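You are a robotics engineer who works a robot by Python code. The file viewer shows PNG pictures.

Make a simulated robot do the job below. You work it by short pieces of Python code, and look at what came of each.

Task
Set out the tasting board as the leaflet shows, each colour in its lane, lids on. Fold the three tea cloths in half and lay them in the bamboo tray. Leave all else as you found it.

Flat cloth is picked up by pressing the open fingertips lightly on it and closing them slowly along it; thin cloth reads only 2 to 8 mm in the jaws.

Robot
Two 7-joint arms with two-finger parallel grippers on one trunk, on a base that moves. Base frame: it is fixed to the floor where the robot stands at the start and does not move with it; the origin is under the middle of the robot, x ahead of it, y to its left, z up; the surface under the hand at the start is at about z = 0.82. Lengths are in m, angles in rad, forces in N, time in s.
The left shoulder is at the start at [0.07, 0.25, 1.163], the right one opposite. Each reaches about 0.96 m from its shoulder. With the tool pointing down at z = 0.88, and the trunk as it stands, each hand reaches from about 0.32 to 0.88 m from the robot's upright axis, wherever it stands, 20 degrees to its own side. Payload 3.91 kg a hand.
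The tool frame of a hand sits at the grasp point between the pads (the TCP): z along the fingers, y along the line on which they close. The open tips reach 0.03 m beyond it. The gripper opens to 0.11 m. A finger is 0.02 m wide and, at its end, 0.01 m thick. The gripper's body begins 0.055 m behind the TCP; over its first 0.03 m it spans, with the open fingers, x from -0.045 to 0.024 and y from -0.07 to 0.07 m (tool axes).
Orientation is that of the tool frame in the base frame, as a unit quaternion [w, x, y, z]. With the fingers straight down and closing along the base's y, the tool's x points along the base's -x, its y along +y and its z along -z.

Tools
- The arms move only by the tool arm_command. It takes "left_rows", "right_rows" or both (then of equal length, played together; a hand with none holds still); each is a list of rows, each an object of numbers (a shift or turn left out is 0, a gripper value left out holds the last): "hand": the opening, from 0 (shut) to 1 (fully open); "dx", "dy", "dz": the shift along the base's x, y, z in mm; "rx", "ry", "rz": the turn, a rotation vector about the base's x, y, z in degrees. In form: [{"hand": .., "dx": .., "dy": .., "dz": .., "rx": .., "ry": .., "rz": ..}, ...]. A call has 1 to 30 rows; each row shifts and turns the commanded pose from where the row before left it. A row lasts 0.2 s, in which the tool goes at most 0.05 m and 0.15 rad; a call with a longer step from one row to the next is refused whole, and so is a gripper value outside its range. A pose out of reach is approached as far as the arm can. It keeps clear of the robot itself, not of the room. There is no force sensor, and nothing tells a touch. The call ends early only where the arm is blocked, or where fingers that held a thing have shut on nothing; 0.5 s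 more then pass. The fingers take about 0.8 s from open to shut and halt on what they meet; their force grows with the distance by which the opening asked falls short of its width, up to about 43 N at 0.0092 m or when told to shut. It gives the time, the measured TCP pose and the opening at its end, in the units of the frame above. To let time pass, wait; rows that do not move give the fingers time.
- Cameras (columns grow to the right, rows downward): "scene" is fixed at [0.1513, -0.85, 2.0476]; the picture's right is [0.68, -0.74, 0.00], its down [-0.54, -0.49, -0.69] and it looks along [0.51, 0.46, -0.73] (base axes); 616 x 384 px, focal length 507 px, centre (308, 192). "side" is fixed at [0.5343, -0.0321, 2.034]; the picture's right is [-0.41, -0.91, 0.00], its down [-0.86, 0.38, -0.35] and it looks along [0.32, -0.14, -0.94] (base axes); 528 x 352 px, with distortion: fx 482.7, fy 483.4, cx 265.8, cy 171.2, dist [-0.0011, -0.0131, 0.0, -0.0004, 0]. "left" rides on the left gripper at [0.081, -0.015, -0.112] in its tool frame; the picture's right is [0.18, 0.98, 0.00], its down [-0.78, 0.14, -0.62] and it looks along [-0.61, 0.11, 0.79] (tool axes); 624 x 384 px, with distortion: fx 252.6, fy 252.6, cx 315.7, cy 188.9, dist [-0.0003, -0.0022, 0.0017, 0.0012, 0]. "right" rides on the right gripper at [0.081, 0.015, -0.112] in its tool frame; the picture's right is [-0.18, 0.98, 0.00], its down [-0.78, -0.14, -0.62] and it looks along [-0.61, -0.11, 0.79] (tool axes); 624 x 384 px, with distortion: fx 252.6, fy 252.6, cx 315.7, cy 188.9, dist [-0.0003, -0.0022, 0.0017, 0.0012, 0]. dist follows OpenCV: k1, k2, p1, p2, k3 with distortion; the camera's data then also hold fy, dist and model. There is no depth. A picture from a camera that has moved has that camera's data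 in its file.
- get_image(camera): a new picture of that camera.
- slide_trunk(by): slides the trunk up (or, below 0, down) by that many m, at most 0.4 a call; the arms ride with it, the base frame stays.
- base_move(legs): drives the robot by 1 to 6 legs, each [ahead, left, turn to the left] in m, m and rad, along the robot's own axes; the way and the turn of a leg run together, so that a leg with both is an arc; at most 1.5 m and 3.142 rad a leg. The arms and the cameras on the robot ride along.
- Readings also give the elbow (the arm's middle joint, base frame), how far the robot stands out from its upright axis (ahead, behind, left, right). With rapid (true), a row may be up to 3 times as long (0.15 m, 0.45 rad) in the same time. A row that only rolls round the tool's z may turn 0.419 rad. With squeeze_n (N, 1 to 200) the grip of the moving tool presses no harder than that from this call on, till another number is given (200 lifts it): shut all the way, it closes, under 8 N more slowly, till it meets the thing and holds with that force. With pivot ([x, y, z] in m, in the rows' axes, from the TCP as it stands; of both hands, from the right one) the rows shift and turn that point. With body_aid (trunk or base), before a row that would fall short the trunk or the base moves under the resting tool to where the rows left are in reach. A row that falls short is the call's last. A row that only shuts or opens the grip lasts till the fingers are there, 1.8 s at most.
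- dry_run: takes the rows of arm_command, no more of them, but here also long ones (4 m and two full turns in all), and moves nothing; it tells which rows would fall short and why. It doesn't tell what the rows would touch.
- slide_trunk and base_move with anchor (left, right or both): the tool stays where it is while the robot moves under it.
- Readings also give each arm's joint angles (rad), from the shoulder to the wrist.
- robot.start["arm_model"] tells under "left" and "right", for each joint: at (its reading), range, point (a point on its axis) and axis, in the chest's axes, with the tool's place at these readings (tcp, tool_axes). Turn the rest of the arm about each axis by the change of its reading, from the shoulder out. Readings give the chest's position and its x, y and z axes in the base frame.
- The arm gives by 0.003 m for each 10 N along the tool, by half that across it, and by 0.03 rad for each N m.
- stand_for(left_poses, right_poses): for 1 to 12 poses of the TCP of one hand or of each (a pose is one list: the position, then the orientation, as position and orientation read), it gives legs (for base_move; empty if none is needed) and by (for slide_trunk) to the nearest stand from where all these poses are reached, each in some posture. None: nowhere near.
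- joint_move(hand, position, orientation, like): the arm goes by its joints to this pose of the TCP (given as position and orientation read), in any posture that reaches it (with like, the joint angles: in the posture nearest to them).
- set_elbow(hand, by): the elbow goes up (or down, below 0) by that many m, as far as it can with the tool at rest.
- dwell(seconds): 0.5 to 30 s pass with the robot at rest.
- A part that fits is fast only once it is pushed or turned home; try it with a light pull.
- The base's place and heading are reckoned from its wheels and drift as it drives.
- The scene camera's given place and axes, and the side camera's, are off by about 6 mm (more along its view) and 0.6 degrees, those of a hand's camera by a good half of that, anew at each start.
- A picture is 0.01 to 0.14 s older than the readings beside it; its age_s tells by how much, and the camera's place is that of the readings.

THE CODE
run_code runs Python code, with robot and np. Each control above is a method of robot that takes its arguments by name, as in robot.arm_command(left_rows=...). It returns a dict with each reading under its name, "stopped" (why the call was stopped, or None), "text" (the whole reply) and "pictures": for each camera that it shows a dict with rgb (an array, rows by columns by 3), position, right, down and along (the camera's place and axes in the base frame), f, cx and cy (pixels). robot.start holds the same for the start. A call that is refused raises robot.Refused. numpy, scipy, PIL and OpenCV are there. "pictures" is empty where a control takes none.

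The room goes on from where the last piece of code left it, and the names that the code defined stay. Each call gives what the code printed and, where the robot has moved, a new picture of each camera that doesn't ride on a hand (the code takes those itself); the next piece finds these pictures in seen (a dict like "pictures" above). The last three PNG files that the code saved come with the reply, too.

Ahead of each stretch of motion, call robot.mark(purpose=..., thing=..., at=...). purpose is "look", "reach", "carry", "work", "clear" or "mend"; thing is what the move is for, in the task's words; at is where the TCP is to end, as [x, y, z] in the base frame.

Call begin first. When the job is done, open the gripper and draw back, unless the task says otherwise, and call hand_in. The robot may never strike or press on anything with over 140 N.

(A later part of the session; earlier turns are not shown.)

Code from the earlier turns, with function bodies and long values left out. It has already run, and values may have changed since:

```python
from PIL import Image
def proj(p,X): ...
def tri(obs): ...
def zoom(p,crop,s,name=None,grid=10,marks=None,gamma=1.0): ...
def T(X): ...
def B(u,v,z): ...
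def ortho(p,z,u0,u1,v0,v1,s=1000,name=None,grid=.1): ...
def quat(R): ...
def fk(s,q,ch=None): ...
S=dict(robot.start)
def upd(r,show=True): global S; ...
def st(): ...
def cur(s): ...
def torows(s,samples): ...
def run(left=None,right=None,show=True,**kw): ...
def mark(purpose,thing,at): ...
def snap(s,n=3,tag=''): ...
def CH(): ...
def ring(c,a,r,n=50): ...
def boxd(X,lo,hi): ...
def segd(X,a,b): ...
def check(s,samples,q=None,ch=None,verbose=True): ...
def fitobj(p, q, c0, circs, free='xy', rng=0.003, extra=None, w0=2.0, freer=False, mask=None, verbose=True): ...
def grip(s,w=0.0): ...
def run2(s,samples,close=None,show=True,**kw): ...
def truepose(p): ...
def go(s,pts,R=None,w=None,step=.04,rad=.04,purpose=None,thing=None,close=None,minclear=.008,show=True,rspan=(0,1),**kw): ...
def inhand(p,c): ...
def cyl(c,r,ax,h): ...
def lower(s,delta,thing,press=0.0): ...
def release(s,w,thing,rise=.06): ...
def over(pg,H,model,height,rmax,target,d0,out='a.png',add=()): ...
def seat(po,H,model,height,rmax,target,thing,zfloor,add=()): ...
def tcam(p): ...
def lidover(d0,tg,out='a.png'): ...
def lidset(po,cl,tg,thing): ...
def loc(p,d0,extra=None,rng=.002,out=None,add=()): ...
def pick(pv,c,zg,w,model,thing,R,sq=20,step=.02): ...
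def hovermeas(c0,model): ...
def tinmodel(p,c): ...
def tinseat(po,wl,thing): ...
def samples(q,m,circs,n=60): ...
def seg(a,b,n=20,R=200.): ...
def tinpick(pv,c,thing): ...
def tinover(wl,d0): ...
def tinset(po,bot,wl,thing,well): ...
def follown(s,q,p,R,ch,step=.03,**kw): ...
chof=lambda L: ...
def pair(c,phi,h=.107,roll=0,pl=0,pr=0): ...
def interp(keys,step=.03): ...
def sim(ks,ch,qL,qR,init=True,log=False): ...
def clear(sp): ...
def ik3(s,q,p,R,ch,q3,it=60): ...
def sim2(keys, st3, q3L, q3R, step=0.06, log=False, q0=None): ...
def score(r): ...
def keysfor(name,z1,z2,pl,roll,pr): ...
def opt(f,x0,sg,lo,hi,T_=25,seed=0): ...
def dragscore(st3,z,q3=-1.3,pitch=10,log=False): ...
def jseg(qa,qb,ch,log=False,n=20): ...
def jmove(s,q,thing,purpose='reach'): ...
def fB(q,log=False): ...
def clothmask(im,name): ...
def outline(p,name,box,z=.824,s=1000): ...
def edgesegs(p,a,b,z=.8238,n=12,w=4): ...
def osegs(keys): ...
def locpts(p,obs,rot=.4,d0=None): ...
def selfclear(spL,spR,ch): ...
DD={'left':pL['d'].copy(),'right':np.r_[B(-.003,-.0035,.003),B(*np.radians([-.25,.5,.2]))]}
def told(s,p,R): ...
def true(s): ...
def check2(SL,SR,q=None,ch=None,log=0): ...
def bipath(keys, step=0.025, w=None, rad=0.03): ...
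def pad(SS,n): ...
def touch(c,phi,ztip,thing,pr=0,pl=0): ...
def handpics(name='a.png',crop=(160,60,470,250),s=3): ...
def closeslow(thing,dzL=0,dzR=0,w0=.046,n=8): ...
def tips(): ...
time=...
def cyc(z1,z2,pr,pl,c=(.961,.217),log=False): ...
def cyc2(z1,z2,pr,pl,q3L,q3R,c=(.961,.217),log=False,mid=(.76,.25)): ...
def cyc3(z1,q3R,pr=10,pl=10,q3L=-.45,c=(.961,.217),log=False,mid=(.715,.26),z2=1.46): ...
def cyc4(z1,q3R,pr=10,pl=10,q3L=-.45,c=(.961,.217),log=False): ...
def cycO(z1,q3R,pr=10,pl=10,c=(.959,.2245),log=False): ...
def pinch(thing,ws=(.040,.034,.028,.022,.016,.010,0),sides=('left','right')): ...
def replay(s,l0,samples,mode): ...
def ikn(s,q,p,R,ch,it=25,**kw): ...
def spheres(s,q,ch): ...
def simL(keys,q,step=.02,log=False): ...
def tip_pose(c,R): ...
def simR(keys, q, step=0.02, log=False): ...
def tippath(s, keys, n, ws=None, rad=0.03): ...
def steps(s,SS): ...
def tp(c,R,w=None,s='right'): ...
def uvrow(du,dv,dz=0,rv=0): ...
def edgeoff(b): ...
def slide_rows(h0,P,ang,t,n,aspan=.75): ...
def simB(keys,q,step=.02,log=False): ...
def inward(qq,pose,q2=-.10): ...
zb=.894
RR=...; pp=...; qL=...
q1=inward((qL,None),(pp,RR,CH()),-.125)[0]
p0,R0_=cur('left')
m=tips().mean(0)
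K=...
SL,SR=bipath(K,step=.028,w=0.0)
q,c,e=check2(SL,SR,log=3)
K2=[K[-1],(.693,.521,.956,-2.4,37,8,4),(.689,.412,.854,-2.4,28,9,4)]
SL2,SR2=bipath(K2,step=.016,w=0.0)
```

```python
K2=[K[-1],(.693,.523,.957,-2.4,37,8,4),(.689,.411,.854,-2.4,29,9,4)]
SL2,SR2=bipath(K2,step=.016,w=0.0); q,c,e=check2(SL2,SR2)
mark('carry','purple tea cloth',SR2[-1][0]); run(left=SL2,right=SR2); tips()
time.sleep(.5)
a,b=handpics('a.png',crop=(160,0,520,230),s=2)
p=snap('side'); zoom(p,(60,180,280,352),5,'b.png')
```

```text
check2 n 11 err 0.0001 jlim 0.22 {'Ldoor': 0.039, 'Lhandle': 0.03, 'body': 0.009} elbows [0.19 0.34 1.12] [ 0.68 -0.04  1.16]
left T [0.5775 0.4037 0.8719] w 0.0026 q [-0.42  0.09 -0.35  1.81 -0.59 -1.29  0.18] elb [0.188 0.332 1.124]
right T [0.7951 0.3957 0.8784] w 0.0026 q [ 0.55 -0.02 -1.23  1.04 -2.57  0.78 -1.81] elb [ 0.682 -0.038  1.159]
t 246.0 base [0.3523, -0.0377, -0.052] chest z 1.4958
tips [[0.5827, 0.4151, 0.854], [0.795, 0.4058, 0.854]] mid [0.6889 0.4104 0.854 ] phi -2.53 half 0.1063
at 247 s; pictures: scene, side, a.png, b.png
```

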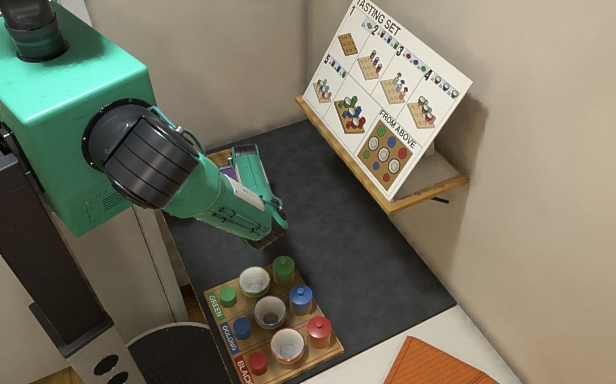

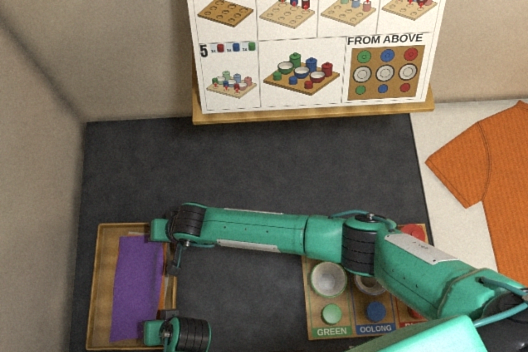

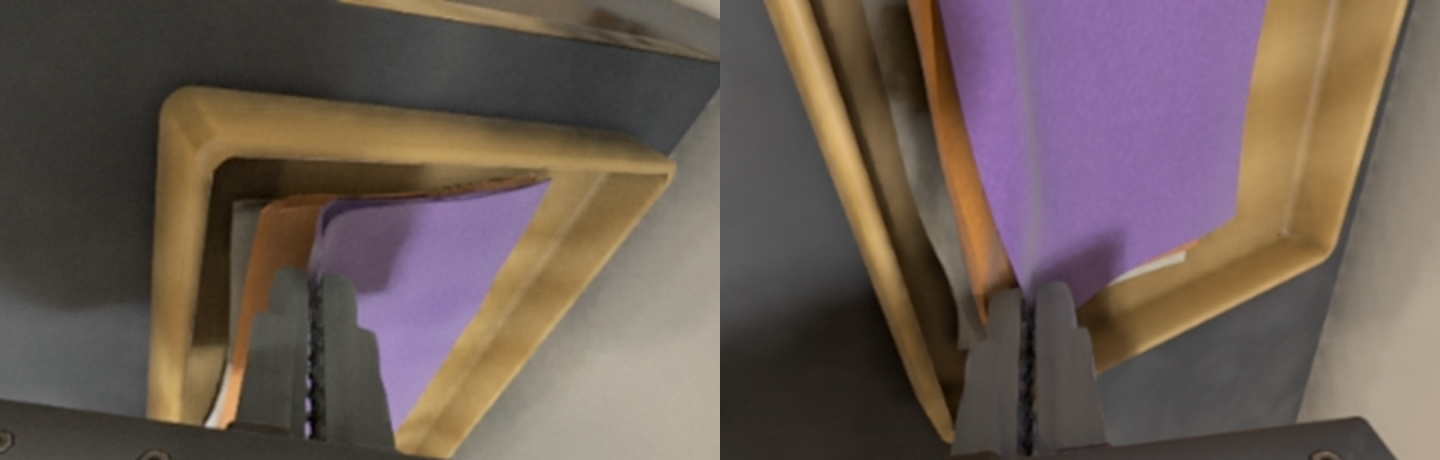

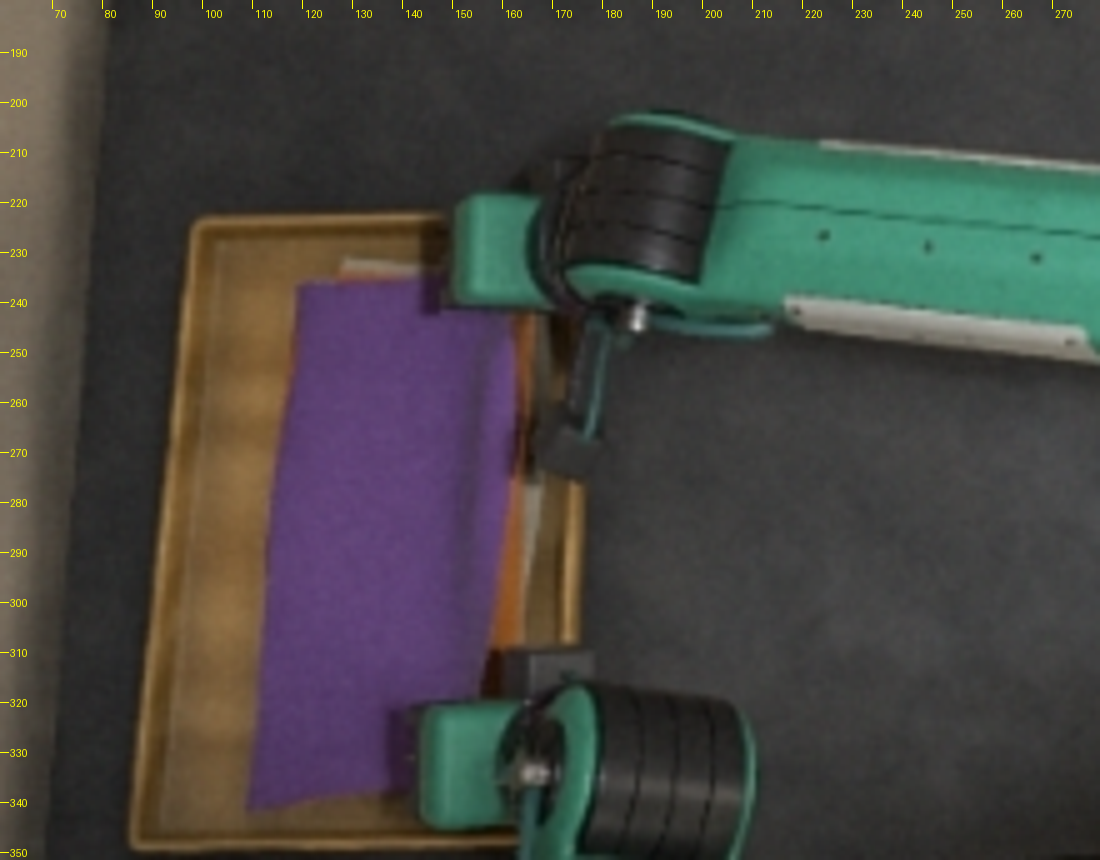

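```python
m=tips().mean(0)
K=[(*m,-2.4,29,9,4),(m[0]-.004,m[1]-.025,m[2]+.046,-2.4,28,9,4),(.695,.335,.955,-2.4,19,10,4),(.70,.255,.995,-2.4,8,11,4)]
SL,SR=bipath(K,step=.027); n=len(SL)
ws=np.r_[.016,.018,.024,np.linspace(.036,.11,n-3)]
SL=[(p_,R_,w) for (p_,R_,_),w in zip(SL,ws)]; SR=[(p_,R_,w) for (p_,R_,_),w in zip(SR,ws)]
q,c,e=check2(SL,SR,log=2)
if c>.025:
    mark('clear','purple tea cloth',SR[-1][0])
    upd(robot.arm_command(left_rows=[{'hand':.016/.11}]+torows('left',SL),right_rows=[{'hand':.016/.11}]+torows('right',SR))); tips()
    time.sleep(1.0)
    a=snap('left'); b=snap('right'); p=snap('side',5)
    i1=ortho(p,.84,.52,.86,.34,.60,s=2500,grid=.02); i2=ortho(tcam({**a,'d':DD['left']}),.84,.52,.86,.34,.60,s=2500,grid=.02)
    Image.fromarray(np.hstack([np.array(i1),np.array(i2)])).save('a.png')
    Image.fromarray(np.hstack([np.array(zoom(a,(380,0,624,240),3,grid=0)),np.array(zoom(b,(380,0,624,240),3,grid=0))])).save('b.png')
    psc=snap('scene',5); zoom(psc,(160,130,290,220),9,'c.png',gamma=.8)
```

```text
tips [[0.5827, 0.4151, 0.854], [0.795, 0.4058, 0.854]] mid [0.6889 0.4104 0.854 ] phi -2.53 half 0.1063
0 L [-0.4  0.1 -0.4  1.9 -0.6 -1.3  0.2] [0.18 0.33 1.12] R [ 0.5  0.  -1.2  1.1 -2.6  0.8 -1.8] [ 0.69 -0.05  1.16] {}
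2 L [-0.5  0.1 -0.4  2.  -0.6 -1.4  0.1] [0.18 0.32 1.13] R [ 0.6  0.1 -1.2  1.3 -2.6  1.  -1.7] [ 0.7  -0.08  1.16] {}
4 L [-0.5  0.  -0.4  2.1 -0.5 -1.5  0. ] [0.18 0.29 1.13] R [ 0.6  0.2 -1.2  1.5 -2.6  1.2 -1.7] [ 0.72 -0.1   1.17] {}
6 L [-0.5 -0.  -0.5  2.2 -0.5 -1.6  0. ] [0.18 0.27 1.13] R [ 0.6  0.2 -1.2  1.6 -2.5  1.4 -1.6] [ 0.73 -0.13  1.18] {'body': 0.029}
8 L [-0.5 -0.1 -0.5  2.2 -0.4 -1.6 -0. ] [0.19 0.25 1.14] R [ 0.6  0.3 -1.2  1.7 -2.5  1.5 -1.6] [ 0.74 -0.14  1.19] {'body': 0.02}
check2 n 9 err 0.0 jlim 0.26 {'body': 0.02} elbows [0.19 0.25 1.14] [ 0.74 -0.14  1.19]
left T [0.5889 0.2577 1.0162] w 0.1099 q [-0.48 -0.08 -0.51  2.21 -0.43 -1.62 -0.  ] elb [0.187 0.257 1.135]
right T [0.8054 0.2505 1.0236] w 0.1099 q [ 0.65  0.28 -1.21  1.69 -2.51  1.52 -1.6 ] elb [ 0.747 -0.144  1.192]
t 250.3 base [0.3523, -0.0377, -0.052] chest z 1.4958
tips [[0.5953, 0.2585, 0.995], [0.8052, 0.25, 0.9957]] mid [0.7003 0.2542 0.9953] phi -2.3 half 0.105
at 250 s; pictures: scene, side, a.png, b.png, c.png
```

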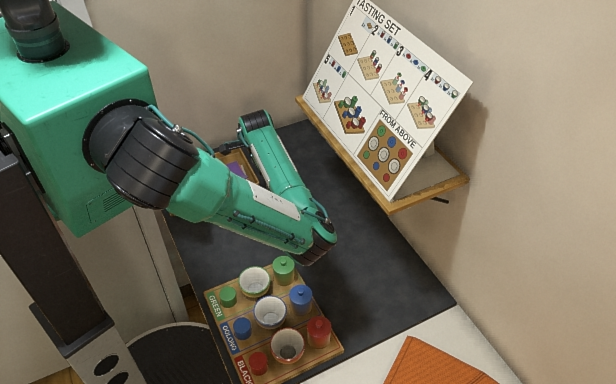

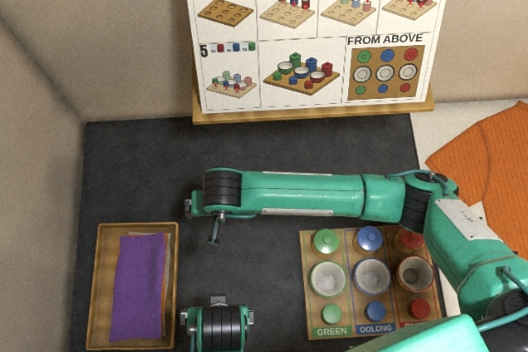

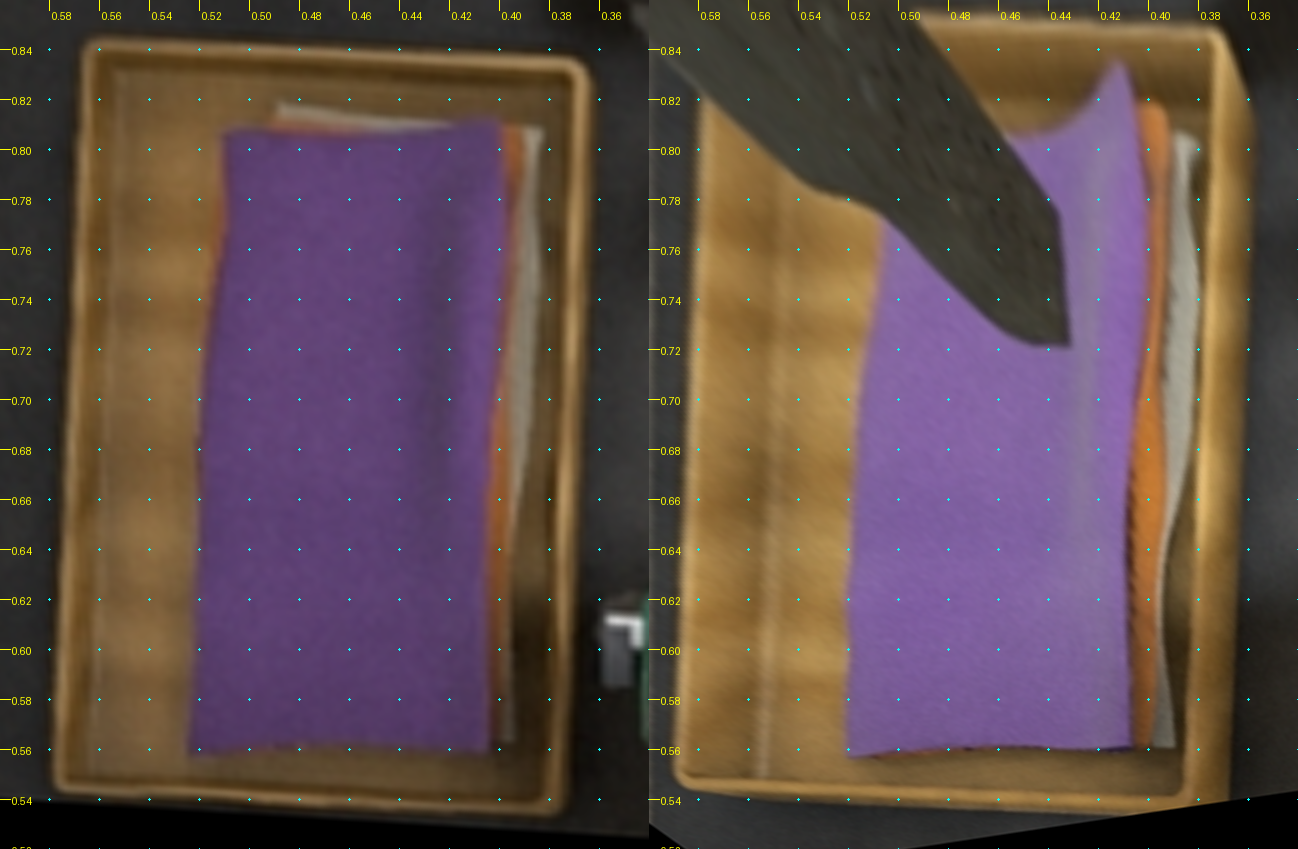

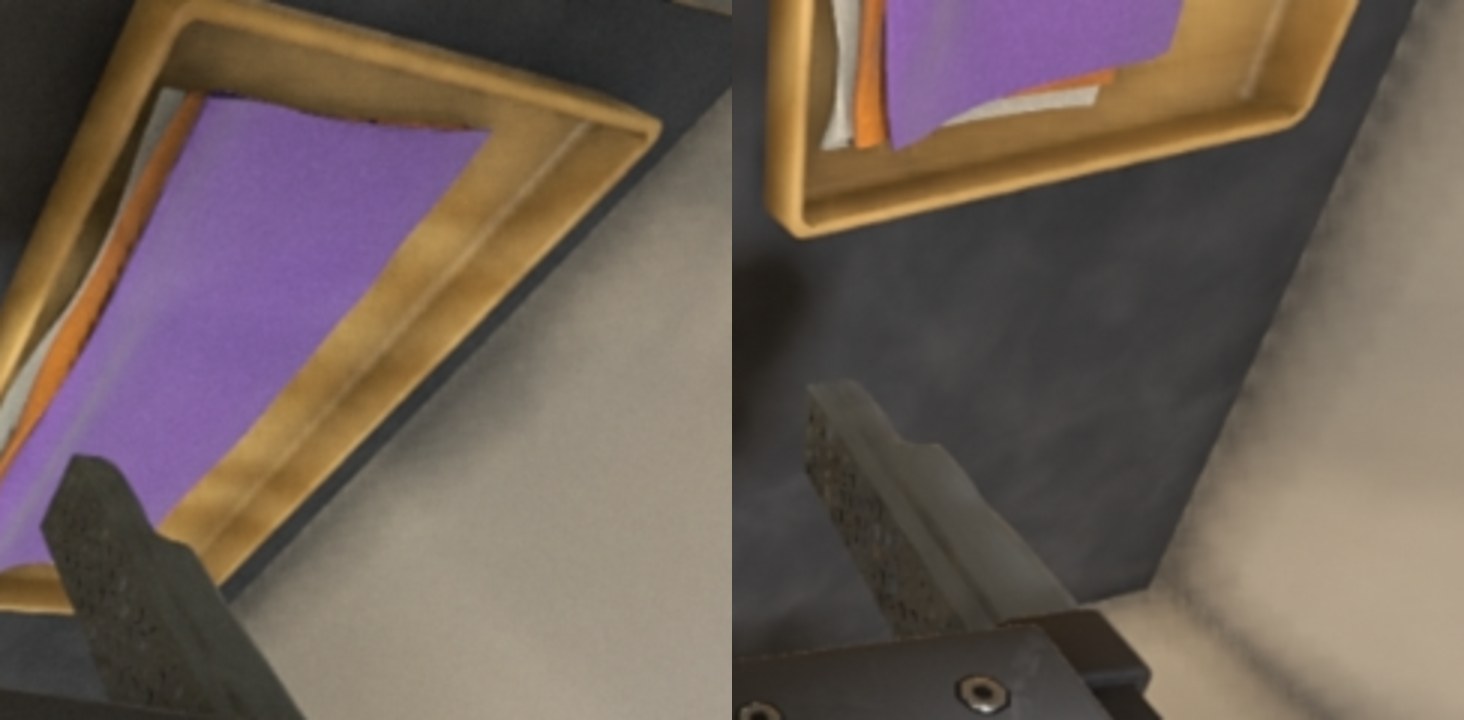

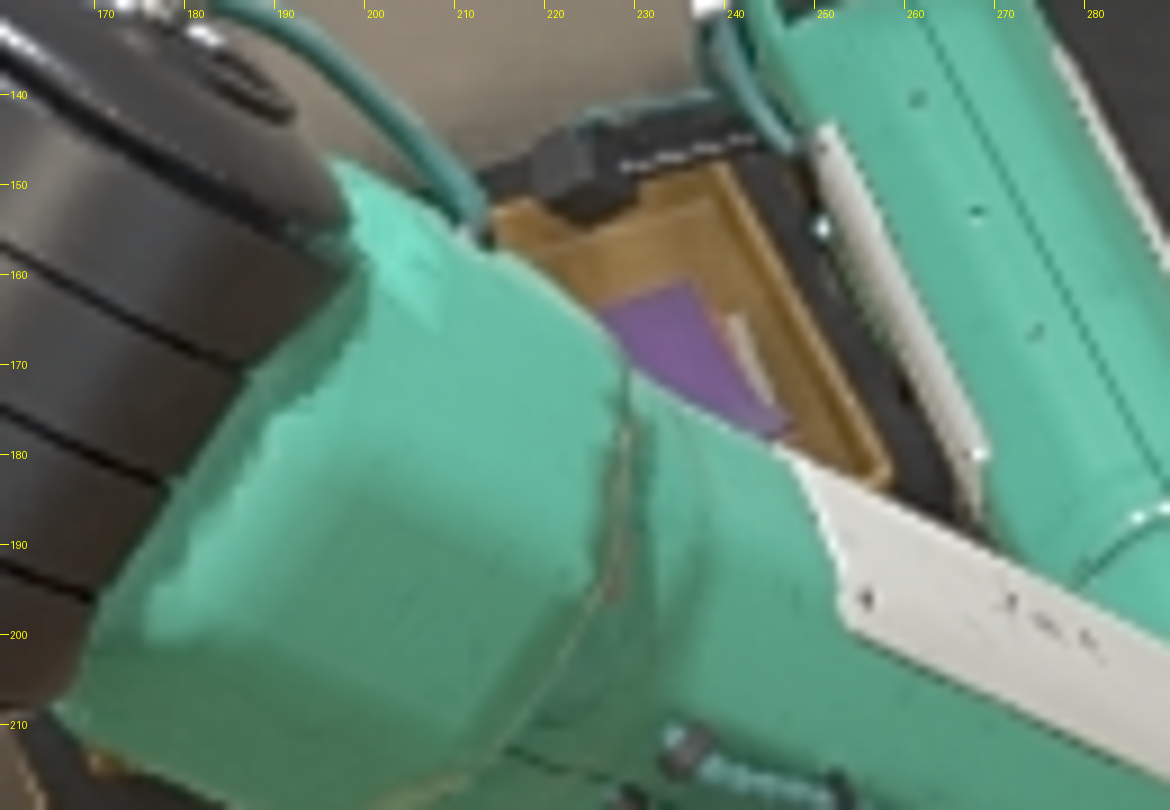

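```python
ca=tcam({**a,'d':DD['left']}); cb=tcam({**b,'d':DD['right']})
def back(c,u,v,z): return proj(c,B(u,v,z))[0]
for nm,(us,vs),(ul,vl) in [('purple far fold corner',(.812,.407),(.835,.412)),('purple near fold corner',(.559,.404),(.561,.407)),('purple near free corner',(.558,.524),(.558,.520)),('orange far fold corner',(.809,.394),(.816,.396))]:
    X,res=tri([(p,back(p,us,vs,.84)),(ca,back(ca,ul,vl,.84))]); print(nm,T(X).round(3),res)
p0=robot.start['pictures']['side']['rgb']
Image.fromarray(np.hstack([np.array(zoom(x,(0,0,528,352),2,grid=0))[:, :960] for x in(p0,p['rgb'])])).save('a.png')
Image.fromarray(np.hstack([np.array(zoom(psc,(190,240,360,384),5,grid=0)),np.array(zoom(p,(290,208,460,352),5,grid=0))])).save('b.png')
s0=robot.start['pictures']['scene']['rgb']
Image.fromarray(np.hstack([np.array(zoom(x,(0,0,616,384),1,grid=0)) for x in(s0,psc['rgb'])])).resize((1848,576)).save('c.png')
st()
```

```text
purple far fold corner [0.808 0.4   0.861] [array([ 0.9, -0.4]), array([ 1.5, -0.2])]
purple near fold corner [0.559 0.402 0.847] [array([ 0. , -0.1]), array([ 0.2, -0.2])]
purple near free corner [0.559 0.525 0.835] [array([ 0.1, -0.2]), array([ 0.5, -0.4])]
orange far fold corner [0.807 0.392 0.847] [array([ 0.2, -0.1]), array([ 0.3, -0. ])]
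left T [0.5889 0.2577 1.0162] w 0.1099 q [-0.48 -0.08 -0.51  2.21 -0.43 -1.62 -0.  ] elb [0.187 0.257 1.135]
right T [0.8054 0.2505 1.0236] w 0.1099 q [ 0.65  0.28 -1.21  1.69 -2.51  1.52 -1.6 ] elb [ 0.747 -0.144  1.192]
t 250.3 base [0.3523, -0.0377, -0.052] chest z 1.4958
at 250 s; pictures: a.png, b.png, c.png
```

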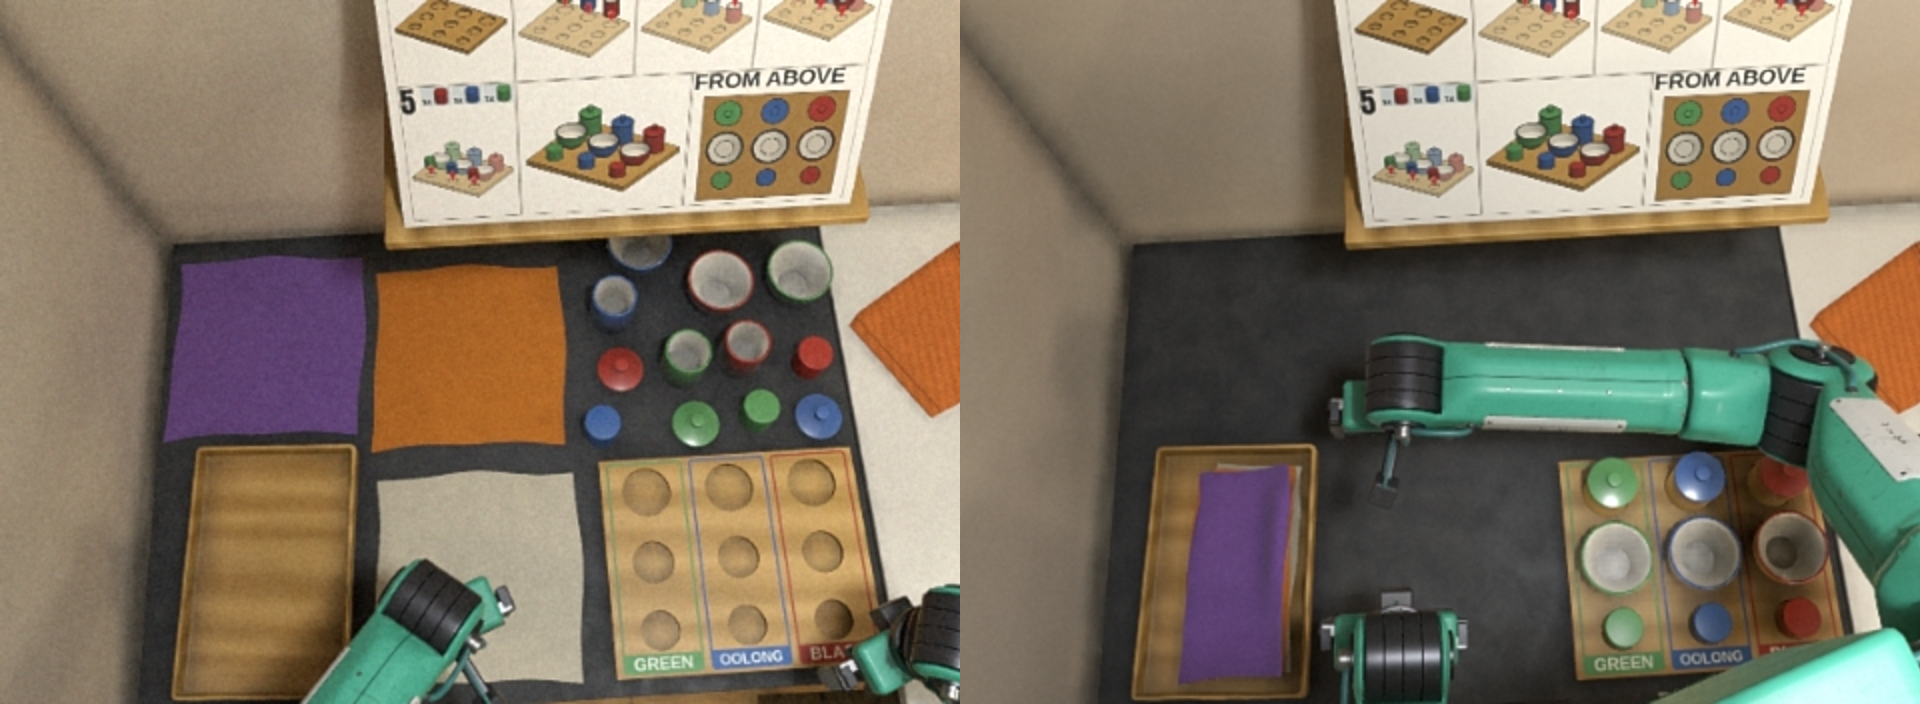

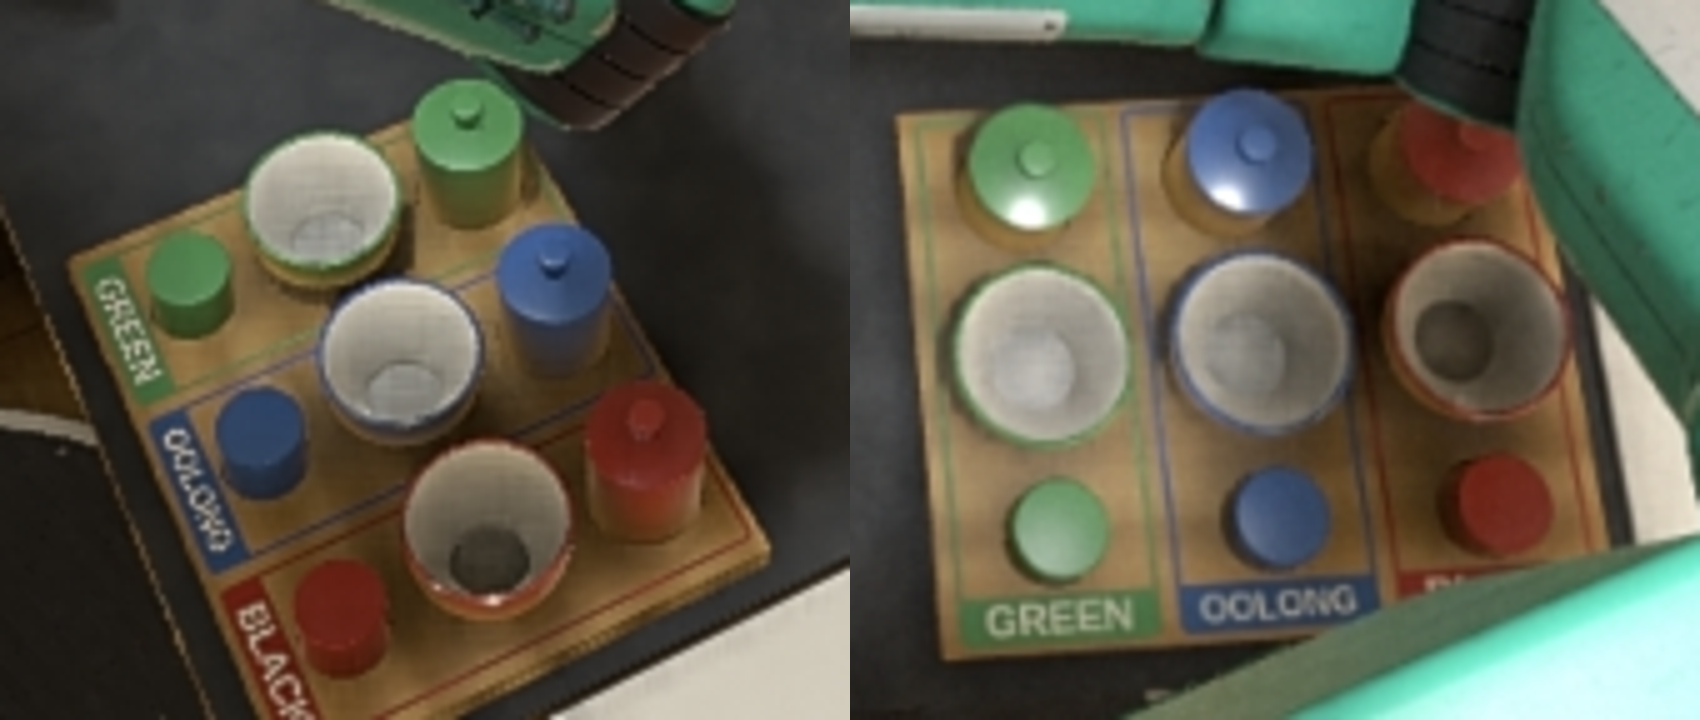

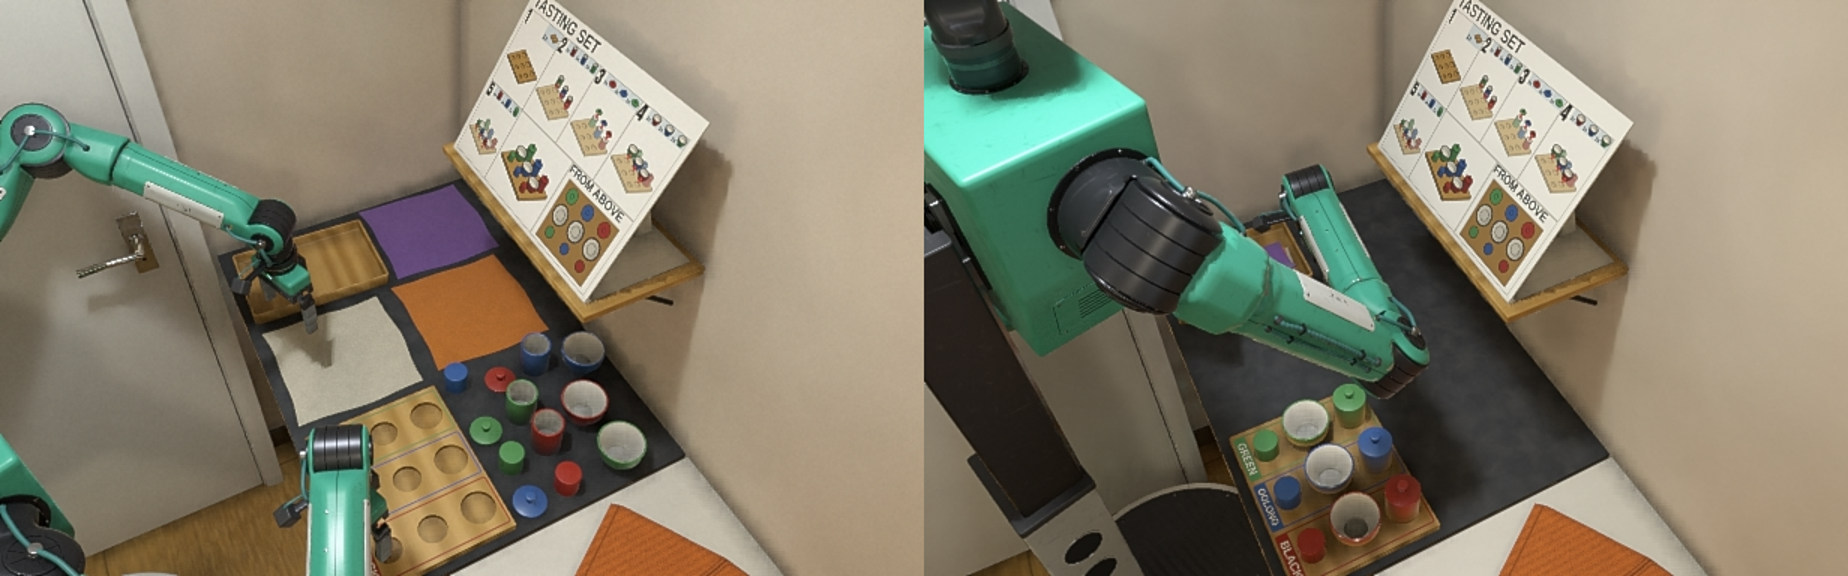

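Request:
hand_in()

```text
Handed in.
```

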